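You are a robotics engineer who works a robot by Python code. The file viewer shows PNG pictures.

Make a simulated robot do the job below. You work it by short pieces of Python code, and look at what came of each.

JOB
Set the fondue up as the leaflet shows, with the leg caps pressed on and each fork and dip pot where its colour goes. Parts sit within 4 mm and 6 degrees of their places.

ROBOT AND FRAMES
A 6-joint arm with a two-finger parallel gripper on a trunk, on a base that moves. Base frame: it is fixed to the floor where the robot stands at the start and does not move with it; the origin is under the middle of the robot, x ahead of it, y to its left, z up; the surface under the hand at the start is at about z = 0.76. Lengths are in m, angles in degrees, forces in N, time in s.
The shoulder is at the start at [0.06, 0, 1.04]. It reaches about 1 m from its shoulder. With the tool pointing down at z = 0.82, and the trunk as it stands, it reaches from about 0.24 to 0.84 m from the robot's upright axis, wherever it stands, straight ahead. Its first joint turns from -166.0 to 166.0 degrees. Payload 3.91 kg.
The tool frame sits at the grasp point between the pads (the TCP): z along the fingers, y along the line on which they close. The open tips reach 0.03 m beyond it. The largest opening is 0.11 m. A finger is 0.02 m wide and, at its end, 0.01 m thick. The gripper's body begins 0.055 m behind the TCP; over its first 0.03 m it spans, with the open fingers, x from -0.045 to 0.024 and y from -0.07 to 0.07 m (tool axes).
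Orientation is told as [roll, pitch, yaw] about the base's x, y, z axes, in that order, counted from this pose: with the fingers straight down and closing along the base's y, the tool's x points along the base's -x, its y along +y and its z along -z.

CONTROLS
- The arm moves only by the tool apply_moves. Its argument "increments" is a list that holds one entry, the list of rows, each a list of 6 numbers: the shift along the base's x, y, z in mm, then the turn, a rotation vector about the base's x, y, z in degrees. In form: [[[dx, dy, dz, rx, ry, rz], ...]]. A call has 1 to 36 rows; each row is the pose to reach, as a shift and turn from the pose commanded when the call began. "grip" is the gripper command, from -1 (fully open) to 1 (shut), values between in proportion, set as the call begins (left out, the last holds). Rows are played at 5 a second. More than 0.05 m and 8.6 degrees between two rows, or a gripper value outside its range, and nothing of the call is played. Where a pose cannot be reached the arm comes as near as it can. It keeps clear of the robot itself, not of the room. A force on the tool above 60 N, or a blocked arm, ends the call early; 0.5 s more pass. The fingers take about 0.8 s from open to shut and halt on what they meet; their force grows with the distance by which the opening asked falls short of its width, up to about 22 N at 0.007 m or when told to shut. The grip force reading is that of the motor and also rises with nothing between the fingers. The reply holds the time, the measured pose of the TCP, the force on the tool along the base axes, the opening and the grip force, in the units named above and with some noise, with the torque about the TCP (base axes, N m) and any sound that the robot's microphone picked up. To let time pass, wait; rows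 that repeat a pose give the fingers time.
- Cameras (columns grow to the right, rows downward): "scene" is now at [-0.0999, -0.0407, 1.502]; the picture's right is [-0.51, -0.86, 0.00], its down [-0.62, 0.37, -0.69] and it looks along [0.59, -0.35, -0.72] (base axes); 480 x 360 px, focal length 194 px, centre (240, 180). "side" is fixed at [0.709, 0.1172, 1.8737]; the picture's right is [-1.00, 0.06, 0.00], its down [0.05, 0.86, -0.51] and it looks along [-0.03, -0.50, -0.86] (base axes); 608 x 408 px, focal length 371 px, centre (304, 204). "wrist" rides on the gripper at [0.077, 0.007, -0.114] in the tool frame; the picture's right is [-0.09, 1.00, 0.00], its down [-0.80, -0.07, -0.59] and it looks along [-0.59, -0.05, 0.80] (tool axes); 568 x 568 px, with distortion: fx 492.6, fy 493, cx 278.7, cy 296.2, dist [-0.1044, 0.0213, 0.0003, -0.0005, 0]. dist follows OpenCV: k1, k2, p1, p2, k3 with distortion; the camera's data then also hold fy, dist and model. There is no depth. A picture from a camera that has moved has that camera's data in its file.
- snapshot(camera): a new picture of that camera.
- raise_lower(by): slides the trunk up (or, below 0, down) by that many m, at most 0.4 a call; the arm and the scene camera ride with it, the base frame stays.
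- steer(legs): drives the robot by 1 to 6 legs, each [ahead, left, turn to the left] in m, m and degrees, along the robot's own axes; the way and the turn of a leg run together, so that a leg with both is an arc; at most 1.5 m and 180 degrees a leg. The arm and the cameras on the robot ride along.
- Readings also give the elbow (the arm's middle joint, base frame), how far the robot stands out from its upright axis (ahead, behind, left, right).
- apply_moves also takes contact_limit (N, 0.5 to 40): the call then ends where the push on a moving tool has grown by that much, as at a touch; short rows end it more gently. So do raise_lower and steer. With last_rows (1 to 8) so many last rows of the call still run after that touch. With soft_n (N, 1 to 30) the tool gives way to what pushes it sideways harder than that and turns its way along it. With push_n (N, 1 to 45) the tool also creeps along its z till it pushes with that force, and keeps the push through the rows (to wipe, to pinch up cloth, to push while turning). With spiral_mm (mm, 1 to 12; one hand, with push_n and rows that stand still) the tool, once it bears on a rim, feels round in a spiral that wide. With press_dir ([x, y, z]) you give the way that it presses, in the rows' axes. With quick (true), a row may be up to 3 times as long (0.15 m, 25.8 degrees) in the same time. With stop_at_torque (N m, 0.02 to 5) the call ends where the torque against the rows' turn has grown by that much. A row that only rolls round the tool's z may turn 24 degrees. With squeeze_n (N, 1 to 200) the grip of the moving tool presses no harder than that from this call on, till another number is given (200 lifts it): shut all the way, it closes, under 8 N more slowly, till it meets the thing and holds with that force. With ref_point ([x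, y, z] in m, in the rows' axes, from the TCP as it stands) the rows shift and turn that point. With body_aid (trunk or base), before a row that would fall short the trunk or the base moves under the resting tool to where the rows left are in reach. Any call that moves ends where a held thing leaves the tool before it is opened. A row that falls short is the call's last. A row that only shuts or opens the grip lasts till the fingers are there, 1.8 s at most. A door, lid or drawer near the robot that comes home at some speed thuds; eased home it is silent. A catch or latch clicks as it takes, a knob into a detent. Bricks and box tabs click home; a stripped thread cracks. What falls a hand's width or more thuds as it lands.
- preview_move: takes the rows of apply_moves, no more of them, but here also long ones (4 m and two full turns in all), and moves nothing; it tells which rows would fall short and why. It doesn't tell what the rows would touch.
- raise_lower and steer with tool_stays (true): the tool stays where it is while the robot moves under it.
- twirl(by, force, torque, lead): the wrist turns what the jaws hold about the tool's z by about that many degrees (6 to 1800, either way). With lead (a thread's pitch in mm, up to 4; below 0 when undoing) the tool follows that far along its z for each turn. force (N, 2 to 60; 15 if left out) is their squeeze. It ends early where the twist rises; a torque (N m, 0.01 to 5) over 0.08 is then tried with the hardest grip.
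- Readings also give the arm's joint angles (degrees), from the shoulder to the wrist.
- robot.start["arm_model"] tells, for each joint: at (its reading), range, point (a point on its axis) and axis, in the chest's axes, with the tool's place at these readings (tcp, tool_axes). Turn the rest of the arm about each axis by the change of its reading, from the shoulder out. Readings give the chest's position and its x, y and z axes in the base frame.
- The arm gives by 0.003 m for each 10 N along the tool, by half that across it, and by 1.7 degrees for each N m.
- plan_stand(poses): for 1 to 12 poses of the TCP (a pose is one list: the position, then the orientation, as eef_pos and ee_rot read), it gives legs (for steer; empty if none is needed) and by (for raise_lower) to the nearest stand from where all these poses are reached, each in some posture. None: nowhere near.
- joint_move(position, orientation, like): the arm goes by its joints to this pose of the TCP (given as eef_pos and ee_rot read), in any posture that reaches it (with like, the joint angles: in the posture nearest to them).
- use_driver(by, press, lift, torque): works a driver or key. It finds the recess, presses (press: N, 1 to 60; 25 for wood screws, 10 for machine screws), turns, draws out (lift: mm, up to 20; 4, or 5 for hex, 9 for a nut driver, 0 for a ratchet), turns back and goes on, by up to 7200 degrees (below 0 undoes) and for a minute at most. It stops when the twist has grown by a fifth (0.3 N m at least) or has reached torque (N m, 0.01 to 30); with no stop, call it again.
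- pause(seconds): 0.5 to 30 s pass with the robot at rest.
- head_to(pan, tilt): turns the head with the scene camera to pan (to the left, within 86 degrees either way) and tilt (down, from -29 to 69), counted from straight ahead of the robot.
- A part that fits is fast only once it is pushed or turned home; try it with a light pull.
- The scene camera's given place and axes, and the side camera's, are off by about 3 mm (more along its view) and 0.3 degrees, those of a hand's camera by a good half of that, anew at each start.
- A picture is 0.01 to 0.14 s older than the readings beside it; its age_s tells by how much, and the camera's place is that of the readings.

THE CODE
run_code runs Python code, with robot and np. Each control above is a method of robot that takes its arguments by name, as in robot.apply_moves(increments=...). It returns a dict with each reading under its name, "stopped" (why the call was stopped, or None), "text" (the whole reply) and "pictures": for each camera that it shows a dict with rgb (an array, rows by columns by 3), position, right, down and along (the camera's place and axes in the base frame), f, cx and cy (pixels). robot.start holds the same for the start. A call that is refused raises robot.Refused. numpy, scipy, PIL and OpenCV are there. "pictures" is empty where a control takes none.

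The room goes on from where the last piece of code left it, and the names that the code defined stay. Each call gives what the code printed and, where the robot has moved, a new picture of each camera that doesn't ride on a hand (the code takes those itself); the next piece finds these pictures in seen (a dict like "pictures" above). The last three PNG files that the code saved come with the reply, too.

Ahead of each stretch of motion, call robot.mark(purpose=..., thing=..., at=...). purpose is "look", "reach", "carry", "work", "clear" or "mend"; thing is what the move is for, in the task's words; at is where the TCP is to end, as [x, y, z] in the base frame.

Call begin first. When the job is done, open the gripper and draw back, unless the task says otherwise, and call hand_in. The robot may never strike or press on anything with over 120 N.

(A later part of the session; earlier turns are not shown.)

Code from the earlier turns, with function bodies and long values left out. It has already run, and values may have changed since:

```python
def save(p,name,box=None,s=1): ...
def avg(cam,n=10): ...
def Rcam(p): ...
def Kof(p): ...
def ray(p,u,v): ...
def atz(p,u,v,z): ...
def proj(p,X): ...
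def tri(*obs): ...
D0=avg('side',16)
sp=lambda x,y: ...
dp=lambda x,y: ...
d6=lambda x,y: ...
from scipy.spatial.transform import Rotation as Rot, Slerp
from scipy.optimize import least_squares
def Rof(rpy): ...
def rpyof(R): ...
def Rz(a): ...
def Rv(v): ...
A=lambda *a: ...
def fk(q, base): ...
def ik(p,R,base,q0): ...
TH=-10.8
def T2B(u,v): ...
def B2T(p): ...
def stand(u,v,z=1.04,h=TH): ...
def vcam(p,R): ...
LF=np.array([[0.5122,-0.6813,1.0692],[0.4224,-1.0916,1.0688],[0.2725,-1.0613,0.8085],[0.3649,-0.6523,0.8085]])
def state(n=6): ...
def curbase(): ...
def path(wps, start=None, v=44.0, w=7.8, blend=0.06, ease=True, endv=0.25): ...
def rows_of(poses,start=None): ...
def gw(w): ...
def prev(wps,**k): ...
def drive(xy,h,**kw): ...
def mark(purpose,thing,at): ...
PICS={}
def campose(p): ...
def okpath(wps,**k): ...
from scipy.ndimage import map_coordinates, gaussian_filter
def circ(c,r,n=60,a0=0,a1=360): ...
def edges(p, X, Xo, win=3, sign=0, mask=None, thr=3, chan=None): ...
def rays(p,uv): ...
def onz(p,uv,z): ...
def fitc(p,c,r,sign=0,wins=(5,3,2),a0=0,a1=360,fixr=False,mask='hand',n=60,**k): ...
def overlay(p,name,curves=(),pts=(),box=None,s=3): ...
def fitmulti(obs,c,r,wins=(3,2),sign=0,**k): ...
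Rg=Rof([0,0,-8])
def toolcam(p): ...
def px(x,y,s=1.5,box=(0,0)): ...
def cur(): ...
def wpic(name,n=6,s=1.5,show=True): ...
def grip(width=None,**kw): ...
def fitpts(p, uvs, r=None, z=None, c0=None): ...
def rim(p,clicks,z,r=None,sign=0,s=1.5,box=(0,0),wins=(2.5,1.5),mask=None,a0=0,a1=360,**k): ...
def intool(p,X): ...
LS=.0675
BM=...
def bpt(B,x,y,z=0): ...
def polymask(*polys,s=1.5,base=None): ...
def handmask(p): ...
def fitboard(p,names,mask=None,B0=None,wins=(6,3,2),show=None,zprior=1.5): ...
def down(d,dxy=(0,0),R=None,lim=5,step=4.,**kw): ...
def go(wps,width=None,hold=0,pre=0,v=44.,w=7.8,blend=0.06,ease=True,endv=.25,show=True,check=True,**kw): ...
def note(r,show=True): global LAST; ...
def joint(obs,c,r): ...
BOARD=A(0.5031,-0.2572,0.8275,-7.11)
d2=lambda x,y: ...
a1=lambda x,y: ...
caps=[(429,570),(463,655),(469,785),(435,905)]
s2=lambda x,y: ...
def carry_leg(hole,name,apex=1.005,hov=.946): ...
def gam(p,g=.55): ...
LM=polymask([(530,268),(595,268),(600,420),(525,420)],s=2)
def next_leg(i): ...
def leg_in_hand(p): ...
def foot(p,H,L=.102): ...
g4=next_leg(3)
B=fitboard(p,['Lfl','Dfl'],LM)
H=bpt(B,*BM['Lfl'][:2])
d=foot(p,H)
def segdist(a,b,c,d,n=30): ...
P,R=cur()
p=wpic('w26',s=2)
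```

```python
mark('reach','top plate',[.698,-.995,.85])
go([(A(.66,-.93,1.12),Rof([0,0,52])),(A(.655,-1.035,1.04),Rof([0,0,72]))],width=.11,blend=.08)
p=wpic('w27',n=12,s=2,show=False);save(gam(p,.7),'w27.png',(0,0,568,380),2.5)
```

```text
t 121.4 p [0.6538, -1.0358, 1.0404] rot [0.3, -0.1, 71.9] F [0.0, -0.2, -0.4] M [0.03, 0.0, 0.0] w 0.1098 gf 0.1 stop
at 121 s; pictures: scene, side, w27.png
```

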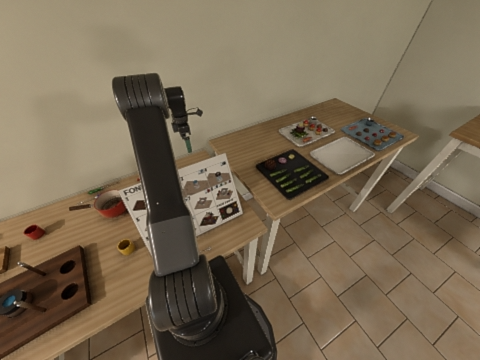

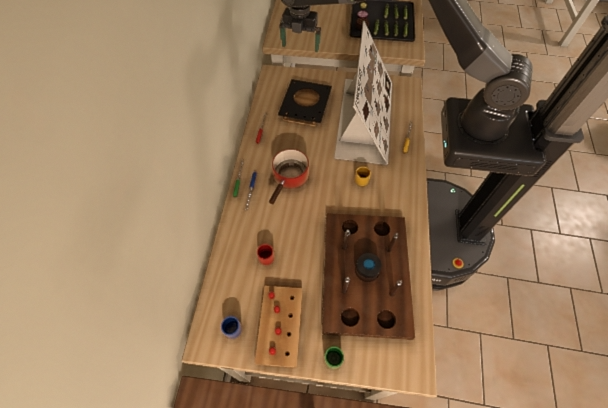

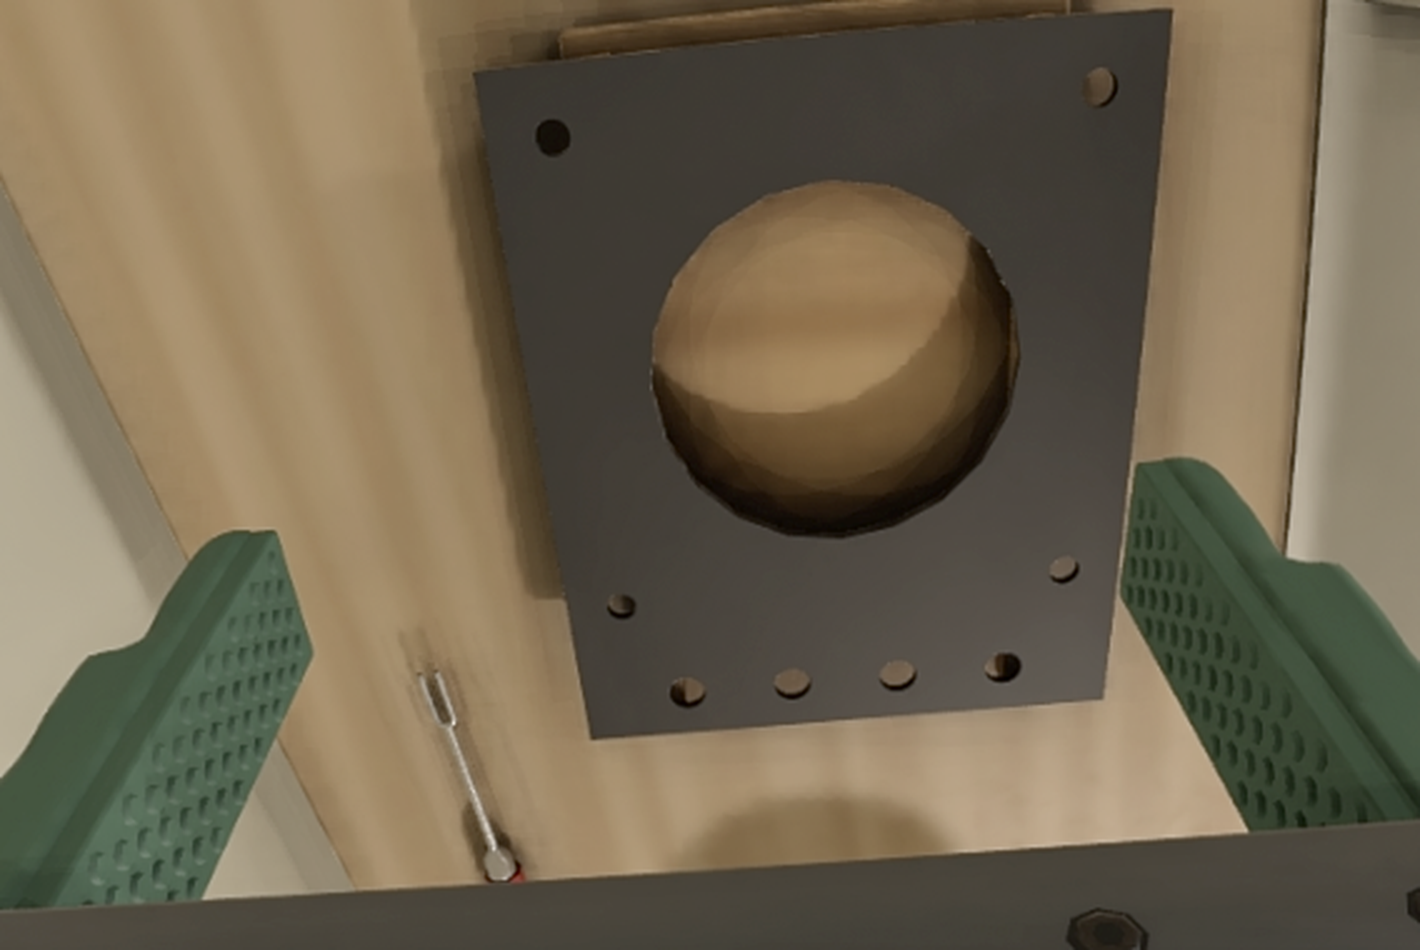

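```python
p=PICS['w27'];s25=lambda x,y:px(x,y,2.5)
LH={'nr':(553,137),'nl':(1099,87),'fr':(621,606),'fl':(1064,569)};FH=[(687,691),(792,682),(897,674),(1003,666)]
CO=[(475,72),(1171,9),(1103,698),(591,739)]
for z in (.815,.82,.825,.83):
    Q={k:atz(p,*s25(*v),z) for k,v in LH.items()};print(z,[round(np.linalg.norm(Q[a]-Q[b])*1000,1) for a,b in [('nr','nl'),('fr','fl'),('nr','fr'),('nl','fl')]])
zp=least_squares(lambda z:[np.linalg.norm(atz(p,*s25(*LH[a]),z[0])-atz(p,*s25(*LH[b]),z[0]))-.135 for a,b in [('nr','nl'),('fr','fl'),('nr','fr'),('nl','fl')]],[.82],x_scale=.001).x[0]
Q={k:atz(p,*s25(*v),zp) for k,v in LH.items()};PC=np.mean(list(Q.values()),0);dv=Q['fr']+Q['fl']-Q['nr']-Q['nl'];py=np.degrees(np.arctan2(dv[1],dv[0]));print(zp,PC,py)
loc=lambda X:(Rz(-py)@(X-PC))[:2]*1000
print('legs',[loc(x) for x in Q.values()]);print('forks',[loc(atz(p,*s25(*x),zp)) for x in FH]);print('corners',[loc(atz(p,*s25(*x),zp)) for x in CO])
f=fitc(p,PC,.05,wins=(5,2));print(loc(f['c']),f['r'],f['sd'])
print('D0',[tri((p,*s25(*a)),(D0,*px(*b,14,(270,70)))) for a,b in zip(CO,[(303,130),(866,230),(712,742),(112,628)])])
save(gam(p,.6),'a.png',(220,180,460,305),6);save(gam(PICS['w26'],.6),'b.png',(0,0,110,210),5)
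```

```text
0.815 [np.float64(139.0), np.float64(139.6), np.float64(139.3), np.float64(139.3)]
0.82 [np.float64(136.9), np.float64(137.6), np.float64(137.3), np.float64(137.2)]
0.825 [np.float64(134.9), np.float64(135.5), np.float64(135.2), np.float64(135.2)]
0.83 [np.float64(132.8), np.float64(133.4), np.float64(133.2), np.float64(133.1)]
0.8254687853516288 [ 0.6349 -0.983   0.8255] 72.17422137192113
legs [array([-67.2794, -67.3491]), array([-67.7233,  67.3491]), array([ 67.7482, -67.6464]), array([67.2545, 67.6464])]
forks [array([101.0124, -50.6063]), array([100.7545, -16.8295]), array([100.8498,  16.7735]), array([100.9424,  50.7123])]
corners [array([-84.1502, -83.8484]), array([-84.342 ,  83.6684]), array([116.5398,  84.443 ]), array([117.0298, -84.0692])]
[ 0.1116 -0.0216] 0.050340615757824184 0.16771128264275043
D0 [(array([ 0.6885, -1.0888,  0.8263]), [np.float64(0.3), np.float64(0.3)]), (array([ 0.529 , -1.0378,  0.8258]), [np.float64(0.5), np.float64(0.5)]), (array([ 0.5895, -0.846 ,  0.8253]), [np.float64(0.7), np.float64(0.7)]), (array([ 0.7496, -0.8973,  0.8256]), [np.float64(1.1), np.float64(1.1)])]
at 121 s; pictures: a.png, b.png
```

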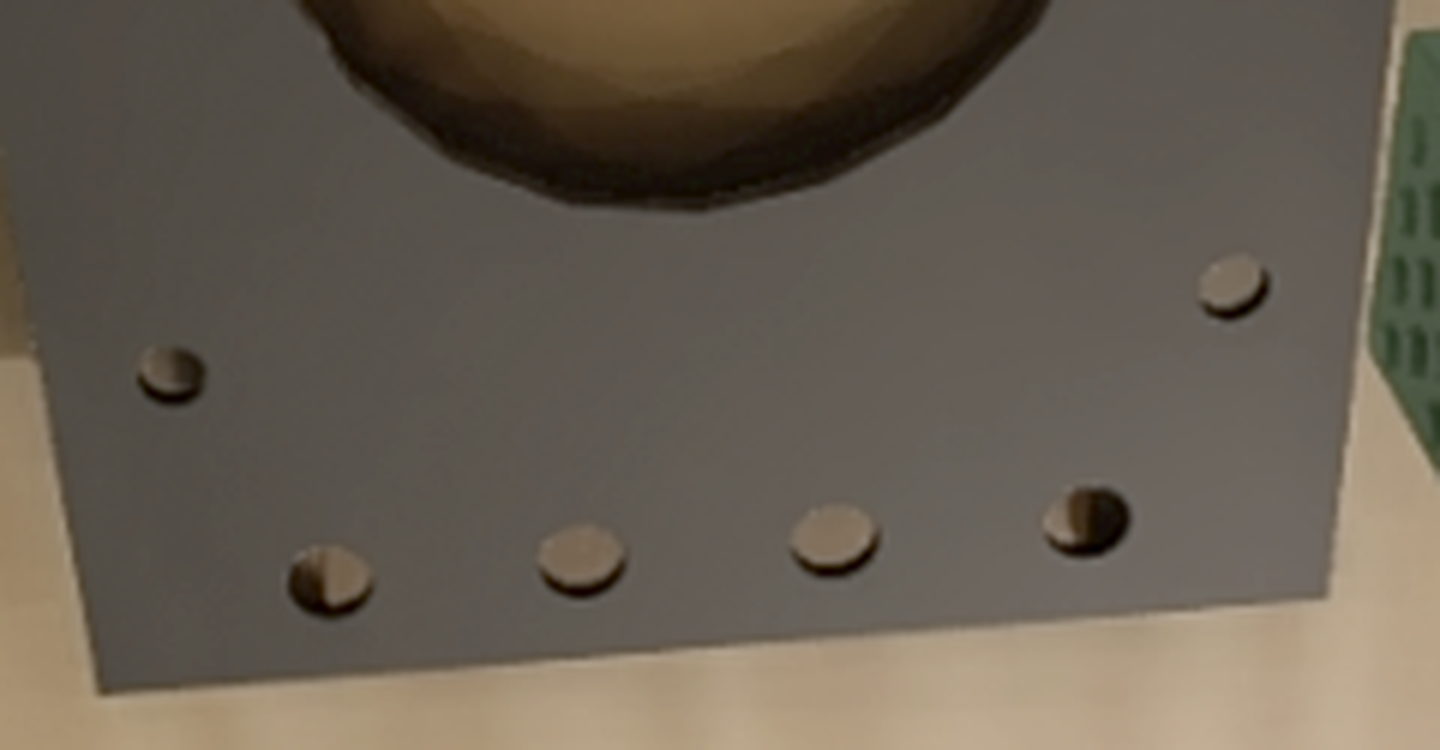

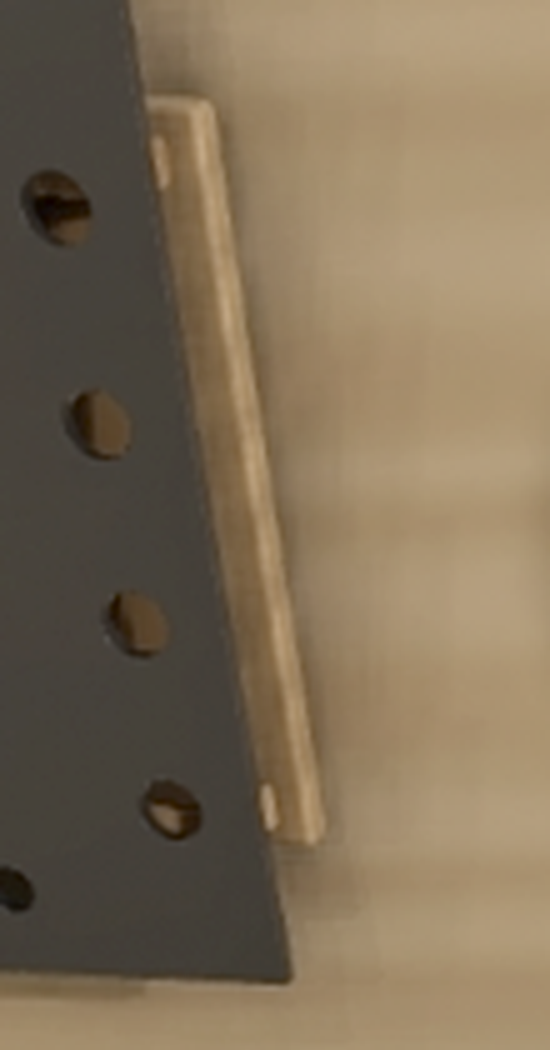

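```python
PL=np.r_[PC,py];G=bpt(PL,.0832,0);G[2]=.8435;Rp=Rof([0,0,py-90])
mark('reach','top plate',G)
go([(A(G[0],G[1],.985),Rp),(A(G[0],G[1],.905),Rp)],width=.09,blend=.05,endv=.15)
p=wpic('w28',n=12,show=False);save(gam(p,.7),'w28.png',(0,0,568,380),2)
```

```text
t 125.4 p [0.6608, -0.9012, 0.9047] rot [-0.1, 0.0, -17.6] F [0.6, 0.1, -0.8] M [0.01, 0.0, -0.01] w 0.0901 gf 0.0 stop
at 125 s; pictures: scene, side, w28.png
```

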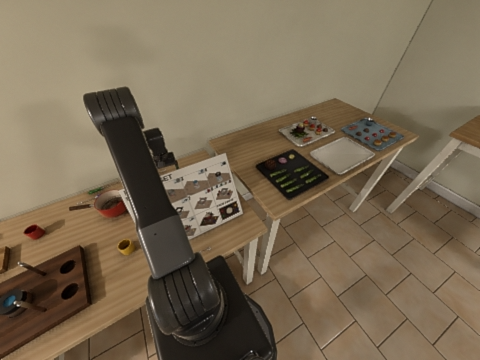

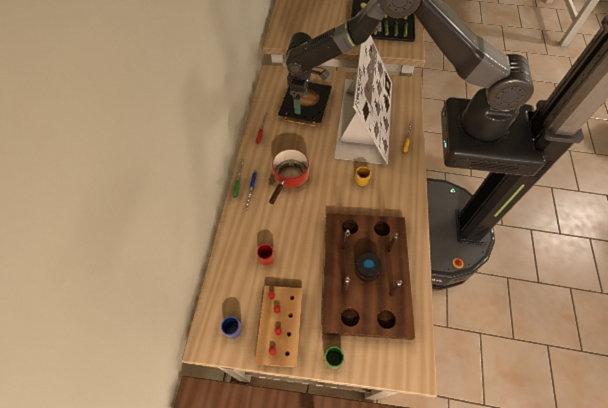

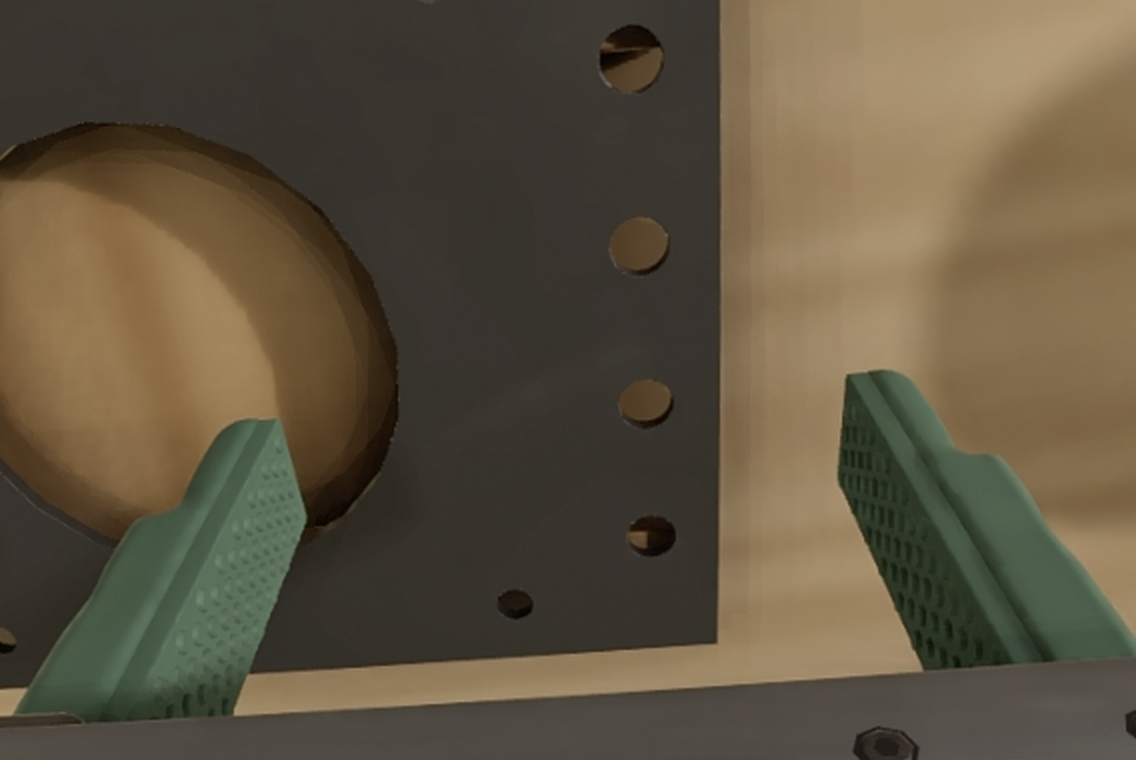

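```python
PFX=.1009;PFY=[-.0507,-.0169,.0169,.0507]
def plate_model():
    X=[];N=[];K=[]
    def hole(x,y,r,n,k):
        for t in np.linspace(0,2*np.pi,n,endpoint=False):
            d=A(np.cos(t),np.sin(t),0);X.append(A(x,y,0)+r*d);N.append(-d);K.append(k)
    hole(0,0,.0503,90,'C')
    for y in PFY: hole(PFX,y,.00565,24,'F')
    for x in (-LS,LS):
        for y in (-LS,LS): hole(x,y,.0044,20,'L')
    for t in np.linspace(.03,.97,40):
        for x,n in ((-.0842,-1),(.1167,1)): X.append(A(x,-.084+.168*t,0));N.append(A(n,0,0));K.append('E')
        for y,n in ((-.084,-1),(.084,1)): X.append(A(-.0842+.2009*t,y,0));N.append(A(0,n,0));K.append('S')
    return np.array(X),np.array(N),np.array(K)
PMX,PMN,PMK=plate_model()
def edge1(img,a,n,win,sign=0,thr=2.,mask=None):
    s=np.arange(-win-1,win+1.01,.25);q=a+s[:,None]*n;H,W=img.shape[:2]
    if q.min()<2 or q[:,0].max()>W-3 or q[:,1].max()>H-3: return None
    if mask is not None and mask[q[:,1].astype(int),q[:,0].astype(int)].any(): return None
    pr=np.stack([map_coordinates(img[...,k],[q[:,1],q[:,0]],order=1) for k in range(3)],1)
    g=gaussian_filter(pr[4:]-pr[:-4],(1.5,0));g=np.linalg.norm(g,axis=1)/3**.5 if sign==0 else sign*g.mean(1);i=np.argmax(g)
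    if i==0 or i==len(g)-1 or g[i]<thr: return None
    return a+(s[i+2]+.25*.5*(g[i-1]-g[i+1])/(g[i-1]-2*g[i]+g[i+1]-1e-9))*n
def fitmodel(p,t,R,MX,MN,MK,wins=(8,4,2),mask=None,tilt=.3,zs=2.,show=None,sign=0,thr=2.):
    img=p['rgb'].astype(float);m=handmask(p) if 'dist' in p else np.zeros(img.shape[:2],np.uint8)
    if mask is not None: m=m|mask
    t0=np.array(t,float);x=np.zeros(6)
    for win in wins:
        Rr=Rv(x[3:])@R;X=MX@Rr.T+t0+x[:3]/1000;N=MN@Rr.T;T=np.cross(Rr[:,2],N)
        vis=(np.sum(N*(p['position']-X),1)<0.002)&((X-p['position'])@p['along']>.03)
        uv=proj(p,X);tn=proj(p,X+T*1e-4)-uv;nn=np.c_[tn[:,1],-tn[:,0]];nn/=np.linalg.norm(nn,axis=1)[:,None];nn*=np.sign(np.sum(nn*(proj(p,X+N*1e-4)-uv),1))[:,None]
        I=[];E=[]
        for i in np.where(vis)[0]:
            e=edge1(img,uv[i],nn[i],win,sign,thr,m)
            if e is not None: I.append(i);E.append(e)
        E=np.array(E)
        res=lambda x:np.r_[np.sum((proj(p,MX[I]@(Rv(x[3:])@R).T+t0+x[:3]/1000)-E)*nn[I],1),x[3:5]/tilt*.5,x[2]/zs*.5]
        s=least_squares(res,x,loss='soft_l1',f_scale=.4,diff_step=None,x_scale=1.);x=s.x
    Rr=Rv(x[3:])@R;t=t0+x[:3]/1000
    print('fit',t,Rot.from_matrix(Rr).as_euler('xyz',degrees=True),'sd px',round(np.median(abs(s.fun)),2),{k:(int((MK[I]==k).sum()),round(float(np.median(s.fun[:len(I)][MK[I]==k])),2)) for k in set(MK[I])})
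    if show: overlay(gam(p,.7),show,curves=[MX@Rr.T+t],pts=[E],s=2)
    return t,Rr
fitmodel(PICS['w27'],PC,Rz(py),PMX,PMN,PMK,wins=(3,2))
t,Rr=fitmodel(PICS['w28'],PC,Rz(py),PMX,PMN,PMK,show='a.png');print(cur()[0],Rr.T@(cur()[0]-t))
```

```text
fit [ 0.635  -0.9832  0.8266] [-0.057   0.0094 72.2329] sd px 0.2 {np.str_('S'): (70, -0.09), np.str_('E'): (40, -0.02), np.str_('F'): (46, 0.01), np.str_('C'): (34, -0.04), np.str_('L'): (38, 0.14)}
fit [ 0.6356 -0.9827  0.8258] [ 0.0509  0.1841 72.3035] sd px 0.21 {np.str_('S'): (25, -0.12), np.str_('E'): (34, -0.02), np.str_('F'): (46, 0.18), np.str_('C'): (33, -0.34), np.str_('L'): (13, 0.19)}
[ 0.6609 -0.9019  0.904 ] [0.0844 0.0005 0.0785]
at 125 s; pictures: a.png
```

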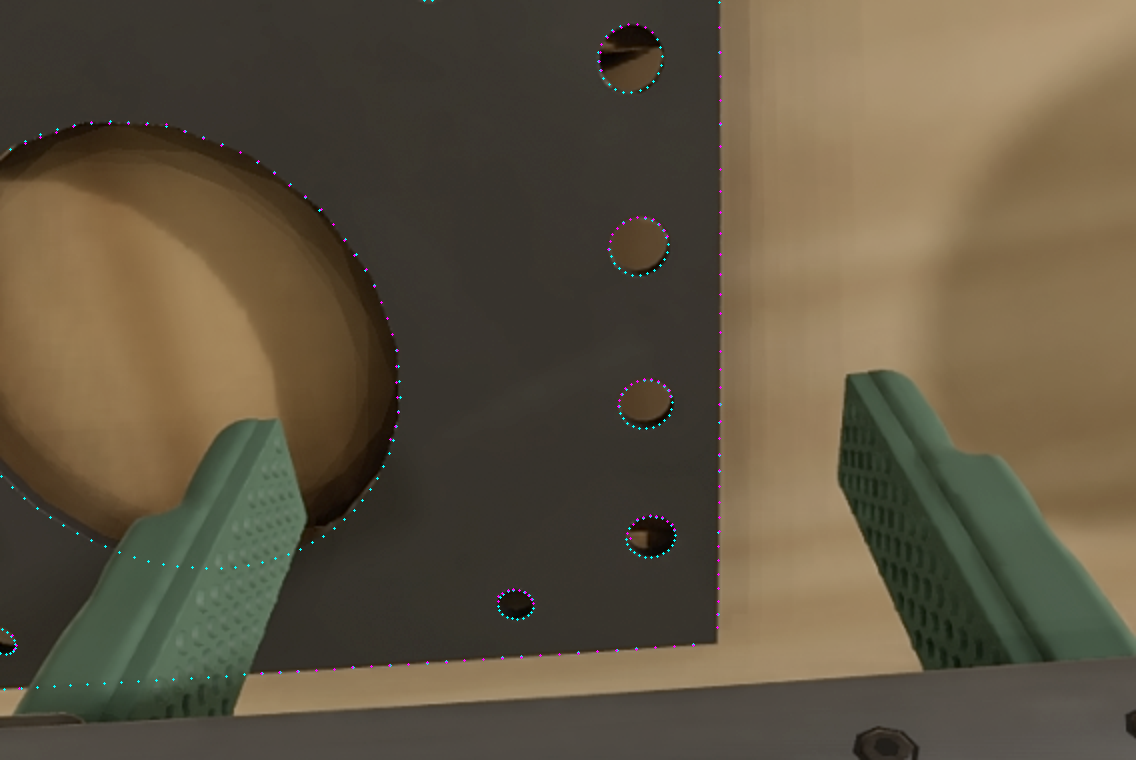

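```python
G=t+Rr@A(.083,0,0);G[2]=.8435;Rp=Rof([0,0,-17.7])
mark('reach','top plate',G)
go([(G,Rp)],v=24,endv=.15)
r=grip()
p=wpic('w29',n=8,show=False);tg,Rg_=fitmodel(p,t,Rr,PMX,PMN,PMK);print(intool(p,tg))
assert .06<r['width']<.072
P,R=cur();mark('carry','top plate',bpt(BOARD,.083,0,.12))
go([(P+A(0,0,.05),R)],v=20,hold=2)
p=wpic('w30',n=8,show=False);t2,R2=fitmodel(p,tg+cur()[0]-P,Rg_,PMX,PMN,PMK,tilt=5,zs=5,show='a.png');print(intool(p,t2))
```

```text
t 127.0 p [0.6604, -0.9051, 0.8451] rot [-0.1, 0.0, -17.6] F [0.6, 0.7, 0.1] M [0.03, 0.02, -0.01] w 0.0901 gf 0.1 stop 
t 128.2 p [0.6617, -0.9031, 0.8456] rot [-0.1, 0.0, -17.7] F [0.1, -0.5, 0.1] M [-0.07, 0.11, -0.08] w 0.0667 gf 22.2 stop 
    ['mean force: [-0.2, -0.08, 0.02]']
fit [ 0.6362 -0.9836  0.8249] [ 0.412   0.2887 72.1298] sd px 0.17 {np.str_('C'): (15, 0.11), np.str_('F'): (34, 0.02), np.str_('L'): (3, -0.3), np.str_('E'): (19, -0.03)}
[-0.0004 -0.0835  0.0197]
t 130.5 p [0.6603, -0.9052, 0.8937] rot [-0.2, 0.0, -17.7] F [-0.3, 0.2, -3.6] M [0.15, -0.05, 0.02] w 0.0667 gf 22.1 stop 
    ['mean force: [0.06, 0.1, -2.75]']
fit [ 0.6354 -0.9842  0.8743] [ 0.5136  0.2896 72.23  ] sd px 0.14 {np.str_('C'): (15, -0.09), np.str_('F'): (35, 0.06), np.str_('L'): (3, 0.11), np.str_('E'): (19, -0.07)}
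[-0.0005 -0.0835  0.0198]
at 130 s; pictures: scene, side, a.png
```

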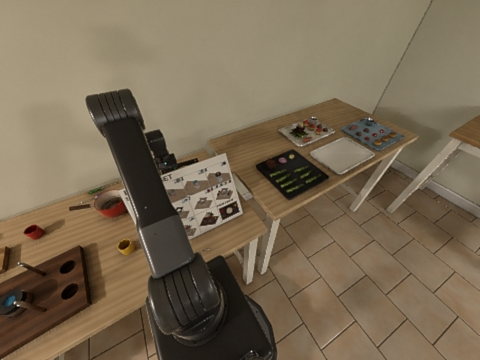

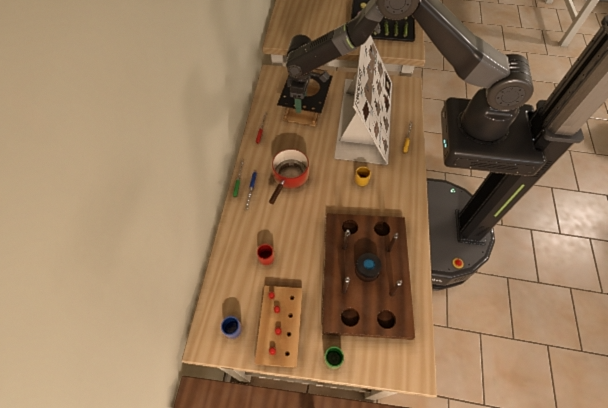

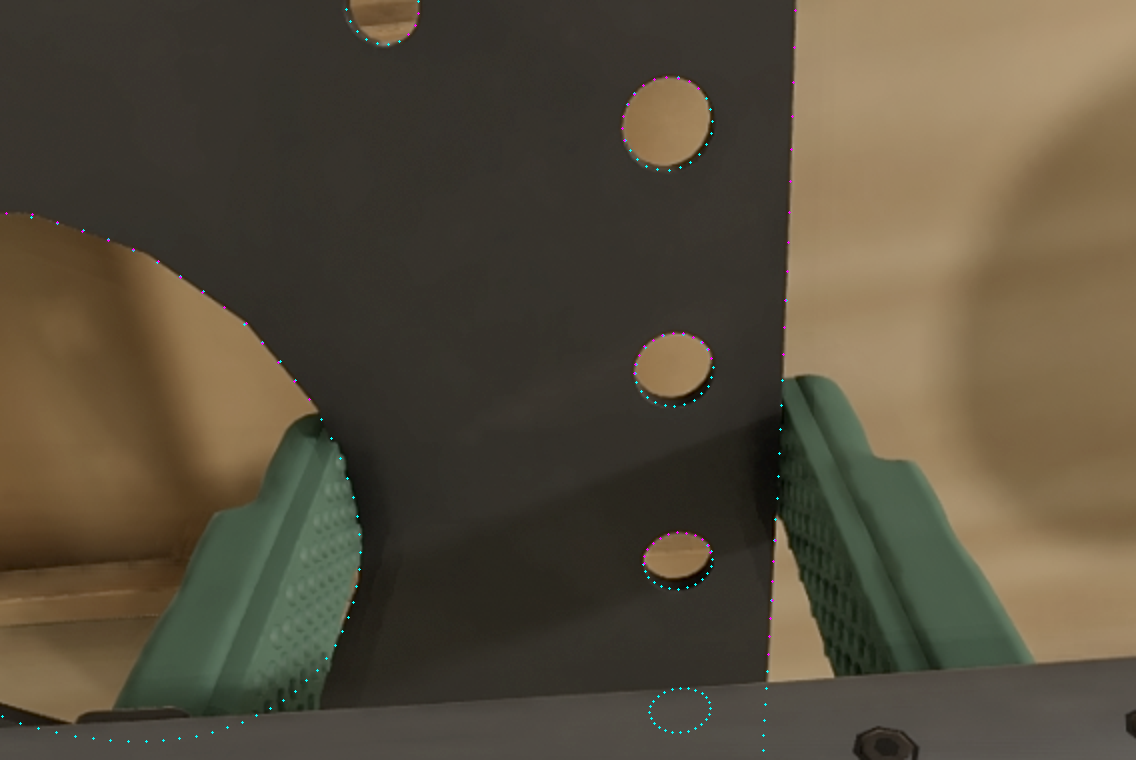

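```python
P,R=cur();PT=intool(p,t2);PRT=R.T@R2   # plate in the tool frame
mark('carry','top plate',bpt(BOARD,.083,0,.12))
go([(A(P[0]+.004,P[1]+.02,1.03),R)],v=36,endv=.5)
drive(T2B(.135,-.25),TH)
BOARD=A(0.5034,-0.2567,0.8268,-7.12)
def pose_for(tp,Rp,T,RT):  # tool pose that puts a held part at tp,Rp
    R=Rp@RT.T;return tp-R@T,R
# take the in-hand tilt as measured at the grasp (the plate lay flat then)
PRT=PICS['w29']['tcp'][1].T@Rz(72.18)
Pt,Rt_=pose_for(A(BOARD[0],BOARD[1],.965),Rz(BOARD[3]),PT,PRT);print(Pt,rpyof(Rt_))
go([(Pt+A(0,0,.04),Rt_),(Pt,Rt_)],v=34,w=6,endv=.15,blend=.04)
p=wpic('w31',n=12,show=False);save(gam(p,.7),'w31.png',(0,0,568,380),2)
D1=avg('side',12);save(gam(D1,.7),'a.png',(300,190,430,345),7)
```

```text
t 132.2 p [0.6661, -0.8824, 1.0305] rot [-0.2, 0.0, -17.7] F [0.9, 0.6, -2.7] M [0.16, -0.07, -0.03] w 0.0667 gf 21.9 stop 
t 134.8 p [0.748, -0.4678, 1.0306] rot [-0.2, 0.0, -17.5] F [-0.7, -0.7, -2.5] M [0.19, -0.03, 0.02] w 0.0667 gf 22.2 stop 
[0.0875, -0.2701, -11.2]
[ 0.5864 -0.2665  0.9848] [ -0.0414   0.0446 -97.0364]
t 138.9 p [0.5867, -0.2648, 0.9867] rot [0.0, -0.2, -96.9] F [-0.3, 0.4, -2.3] M [-0.01, -0.19, 0.01] w 0.0667 gf 22.1 stop
at 139 s; pictures: scene, side, w31.png, a.png
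```

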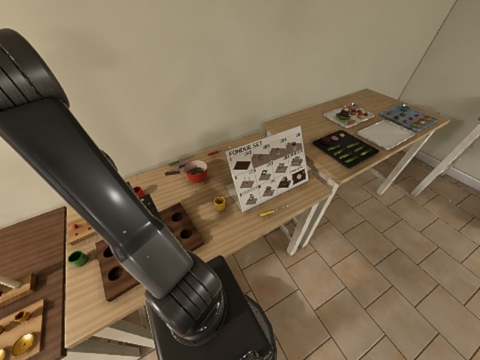

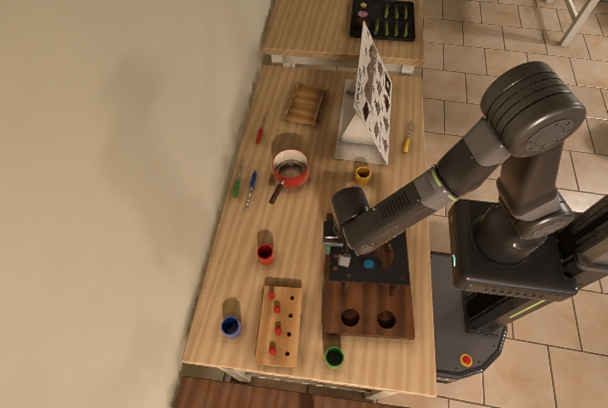

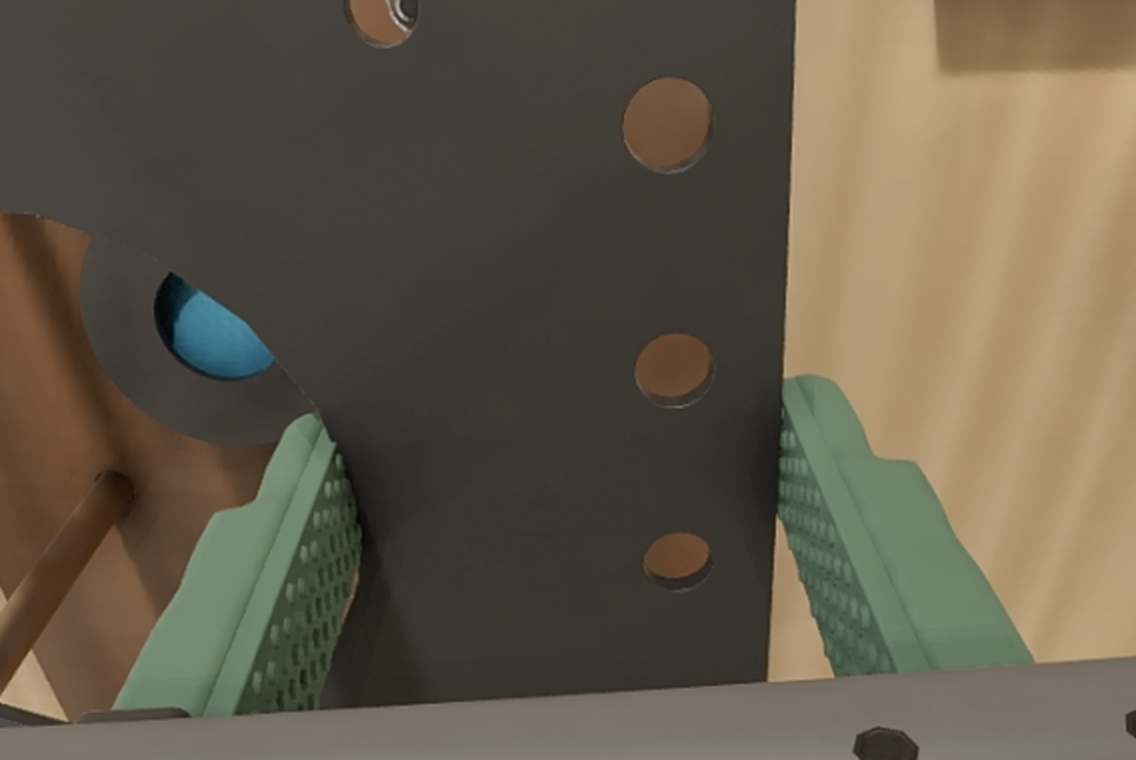

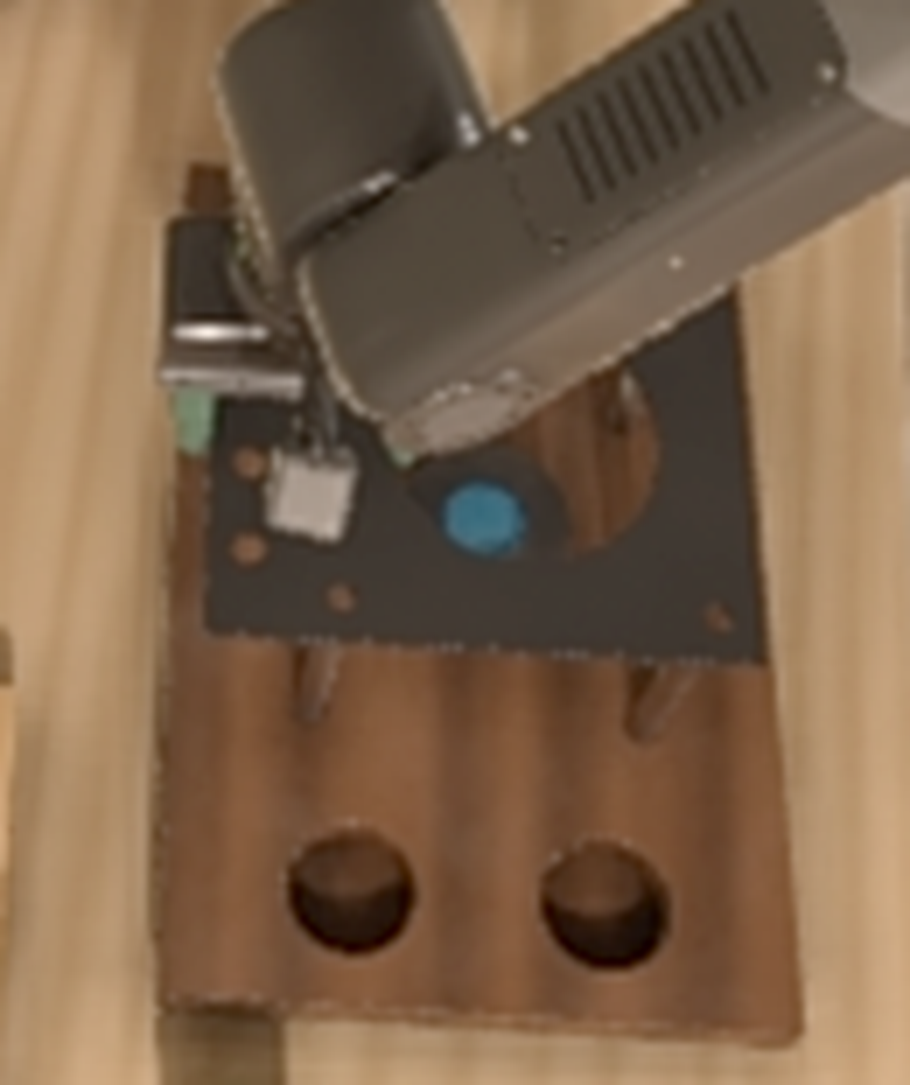

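```python
p=PICS['w31'];P,R=p['tcp']
t3,R3=fitmodel(p,P+R@PT,R@PRT,PMX,PMN,PMK,tilt=5,zs=5,wins=(3,2));print(intool(p,t3))
for k,(x,y) in {'Lfl':(LS,LS),'Lnr':(-LS,-LS),'Lfr':(LS,-LS),'Lnl':(-LS,LS)}.items(): print(k,'hole',t3+R3@A(x,y,0),'board',bpt(BOARD,x,y))
print('pin',atz(p,*s2(406,11),.9405),'leg foot',atz(p,*s2(115,488),.8268))
cs=[circ(bpt(BOARD,LS,LS,.1137),.002,20),circ(bpt(BOARD,LS,LS,.098),.006,40),circ(bpt(BOARD,-LS,-LS),.0063,30),circ(bpt(BOARD,-LS,-LS,.03),.006,30),circ(bpt(BOARD,-LS,-LS,.06),.006,30),circ(BOARD[:3]+A(-.001,-.0003,.0442),.034,80),circ(BOARD[:3]+A(-.001,-.0003,.0442),.0153,60)]
overlay(gam(p,.7),'a.png',curves=cs,box=(160,0,230,40),s=12);overlay(gam(p,.7),'b.png',curves=cs,box=(0,100,170,350),s=4)
```

```text
fit [ 0.5039 -0.2561  0.9666] [ 0.4766 -0.0178 -6.9418] sd px 0.17 {np.str_('C'): (12, -0.03), np.str_('F'): (36, 0.01), np.str_('L'): (3, -0.11), np.str_('E'): (19, -0.02)}
[-0.0004 -0.0836  0.0201]
Lfl hole [ 0.5791 -0.1972  0.9672] board [ 0.5787 -0.1981  0.8268]
Lnr hole [ 0.4287 -0.3149  0.9661] board [ 0.4281 -0.3153  0.8268]
Lfr hole [ 0.5627 -0.3312  0.9661] board [ 0.562  -0.332   0.8268]
Lnl hole [ 0.4451 -0.1809  0.9672] board [ 0.4448 -0.1814  0.8268]
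pin [ 0.5776 -0.2001  0.9405] leg foot [ 0.4272 -0.3176  0.8268]
at 139 s; pictures: a.png, b.png
```

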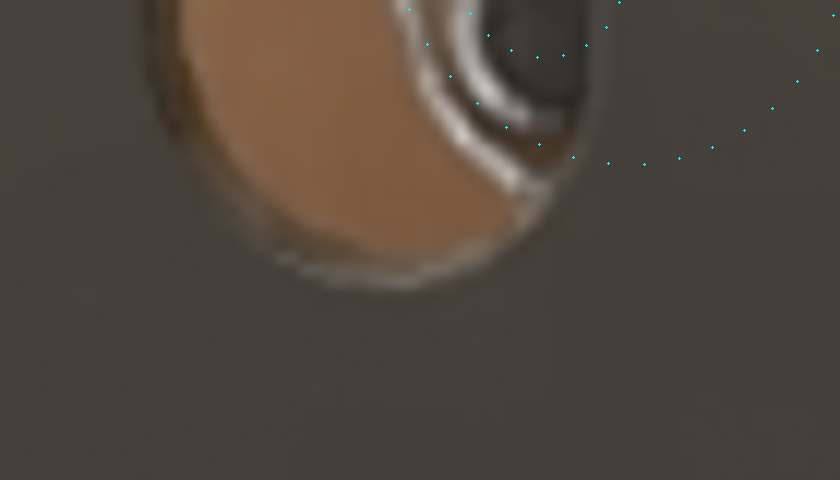

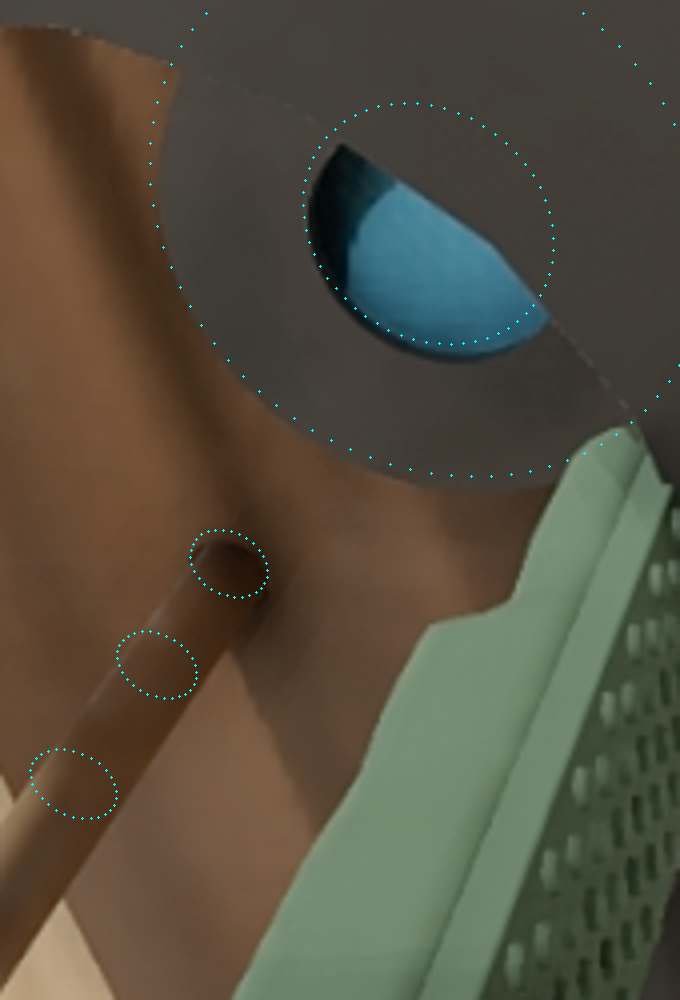

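```python
P,R=cur()
down(.046,(-.0004,-.0019),Rz(-.1)@R,lim=6,step=3)
p=wpic('w32',n=8,show=False);save(gam(p,.7),'w32.png',(0,0,568,380),1.5);print(cur()[0],cur()[0]+cur()[1]@PT)
D1=avg('side',12);save(gam(D1,.7),'a.png',(300,190,430,345),6)
```

```text
t 142.3 p [0.5864, -0.2672, 0.951] rot [0.0, -0.2, -96.9] F [-0.1, 0.2, -2.9] M [-0.02, -0.18, -0.02] w 0.0667 gf 22.0 stop stopped in row 14: the force on the tool changed by as much as was ask
[ 0.5872 -0.2677  0.9507] [ 0.5042 -0.2581  0.9309]
at 142 s; pictures: scene, side, w32.png, a.png
```

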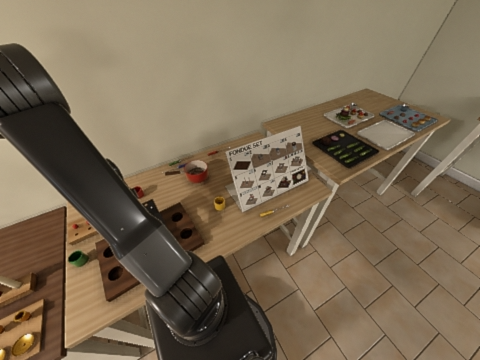

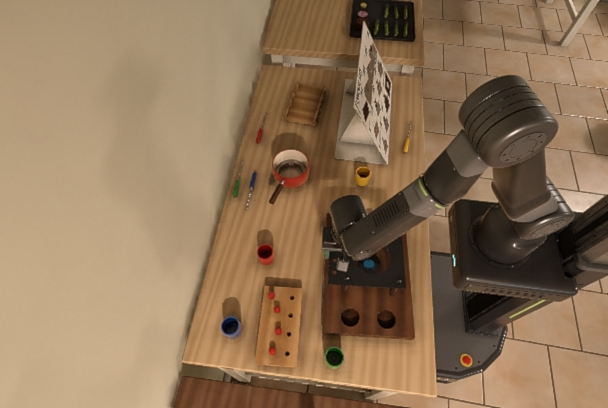

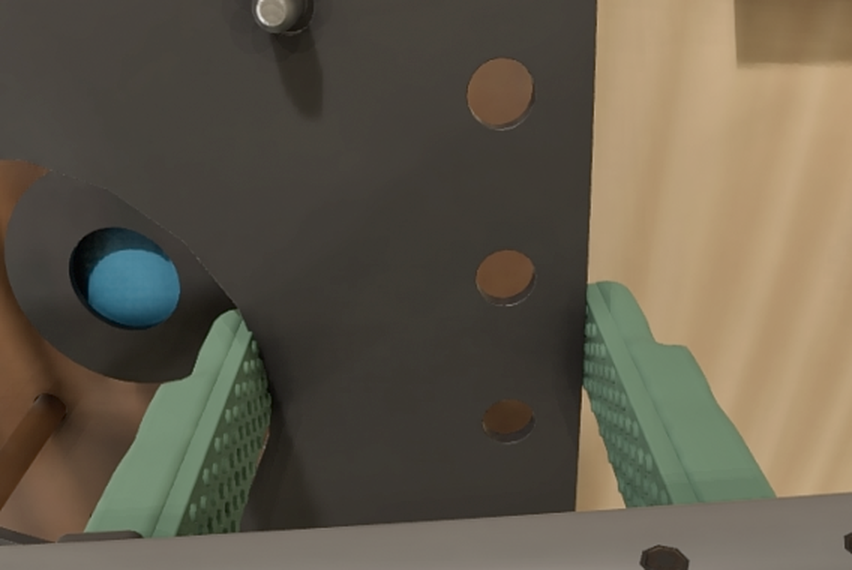

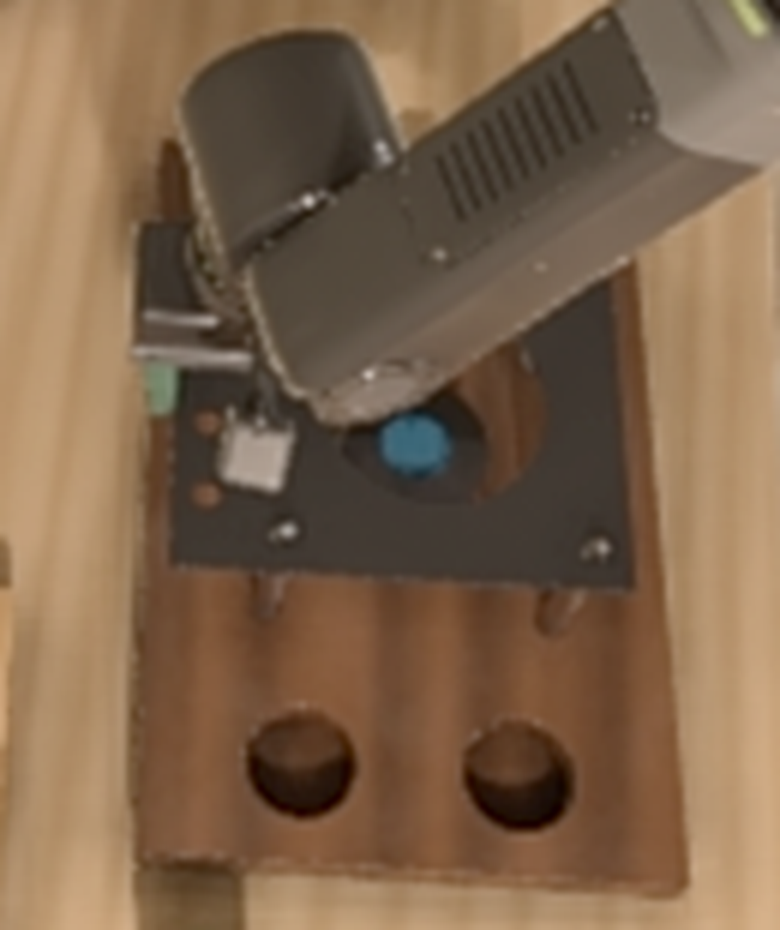

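```python
q8,q9=PICS['w18'],PICS['w19']
C8=[(577,439),(707,368),(909,323)];C9=[None,(750,503),(1023,446)]
for a,b,d in zip(C8,C9,caps):
    print(tri((q8,*s2(*a)),(D0,*d2(d[0],d[1]-3))), tri((q8,*s2(*a)),(q9,*s2(*b))) if b else None)
for z in (.838,.84,.842):
    c=atz(q9,*s2(1023,446),z);print(z,c,'rtop',np.linalg.norm(atz(q9,*s2(997,449),z)-atz(q9,*s2(1050,443),z))/2,[np.linalg.norm(atz(q9,*s2(990,379),zz)[:2]-c[:2]).round(4) for zz in (.82,.822,.824)])
print('rack',tri((q8,*s2(446,143)),(q9,*s2(400,204))))
save(g4,'a.png',(60,150,400,330),4)
c4=g4;print([atz(g4,*px(0,0),.84)])
```

```text
(array([ 0.7827, -0.1966,  0.8453]), [np.float64(0.1), np.float64(0.1)]) None
(array([ 0.7678, -0.1558,  0.8472]), [np.float64(0.4), np.float64(0.4)]) (array([ 0.7737, -0.1558,  0.8349]), [np.float64(0.4), np.float64(0.4)])
(array([ 0.767 , -0.0986,  0.8454]), [np.float64(0.8), np.float64(0.8)]) (array([ 0.773 , -0.0958,  0.8336]), [np.float64(0.0), np.float64(0.0)])
0.838 [ 0.7702 -0.0975  0.838 ] rtop 0.005716918764291401 [np.float64(0.0076), np.float64(0.0087), np.float64(0.01)]
0.84 [ 0.7689 -0.0983  0.84  ] rtop 0.0056543640549778715 [np.float64(0.0062), np.float64(0.0074), np.float64(0.0085)]
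0.842 [ 0.7676 -0.0991  0.842 ] rtop 0.005591809345664334 [np.float64(0.005), np.float64(0.006), np.float64(0.0072)]
rack (array([ 0.6978, -0.2139,  0.8228]), [np.float64(0.4), np.float64(0.4)])
[array([ 0.6633, -0.1171,  0.84  ])]
at 142 s; pictures: a.png
```

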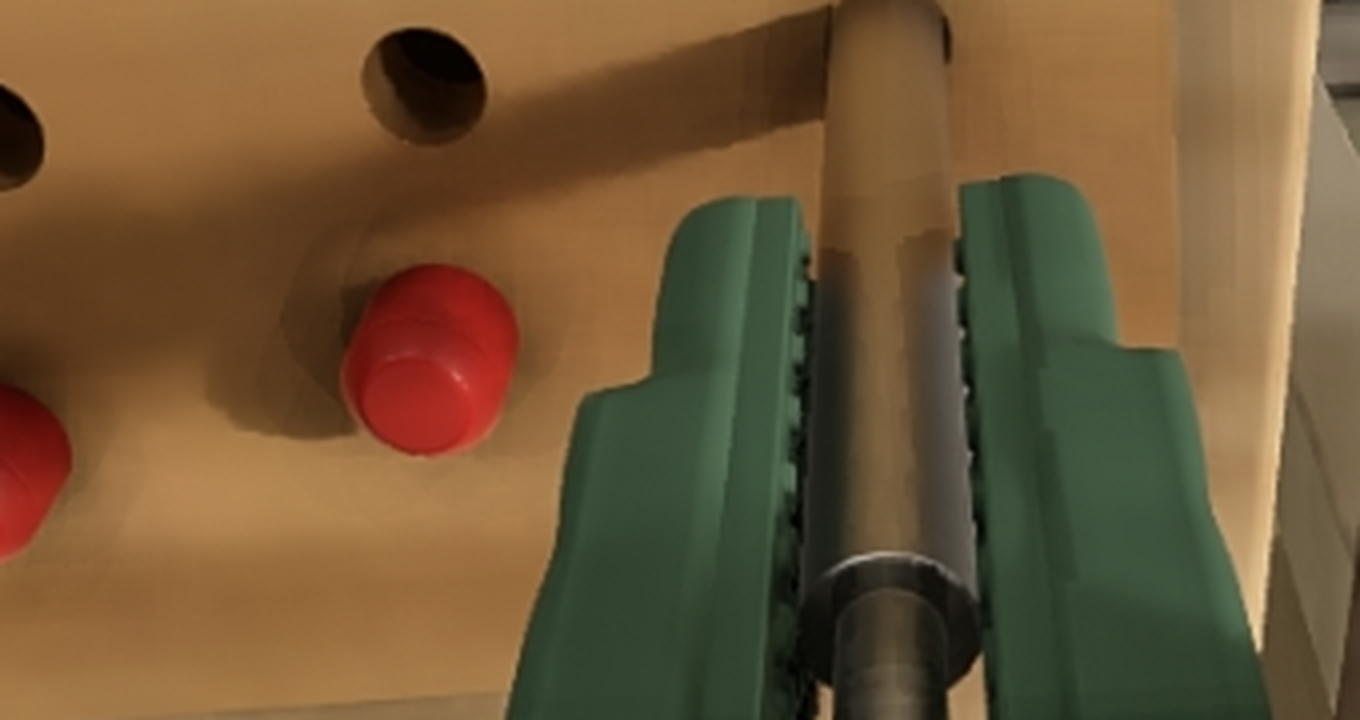

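```python
P,R=cur()
mark('clear','top plate',P+A(0,0,.05))
note(robot.apply_moves(increments=[[[0,0,-1.6,0,0,0],[0,0,-1.6,0,0,0]]]),False)
grip(.088);P,R=cur()
go([(P+A(0,0,.05),R)],endv=.7,show=False)
CAP=[A(.7853,-.1975,.84),A(.771,-.1555,.84),A(.769,-.098,.84),A(.785,-.048,.84)]
mark('reach','leg cap',CAP[0]+A(0,0,.014))
go([(A(.72,-.22,1.0),Rof([0,0,-35])),(CAP[0]+A(0,0,.065),Rg)],width=.034,blend=.08,endv=.15)
p=wpic('w33',s=2)
D1=avg('side',12);save(gam(D1,.7),'a.png',(300,190,430,345),6)
```

```text
t 143.6 p [0.5863, -0.2689, 0.9495] rot [-0.1, -0.2, -96.9] F [-0.7, -0.6, 0.1] M [0.0, 0.0, -0.02] w 0.0877 gf 0.0 stop 
    ['mean force: [0.26, -0.21, 1.68]']
t 148.6 p [0.7846, -0.1979, 0.9069] rot [0.1, 0.3, -8.4] F [0.0, 0.5, -0.3] M [0.02, -0.02, 0.03] w 0.0338 gf 0.0 stop
at 149 s; pictures: scene, side, w33.png, a.png
```

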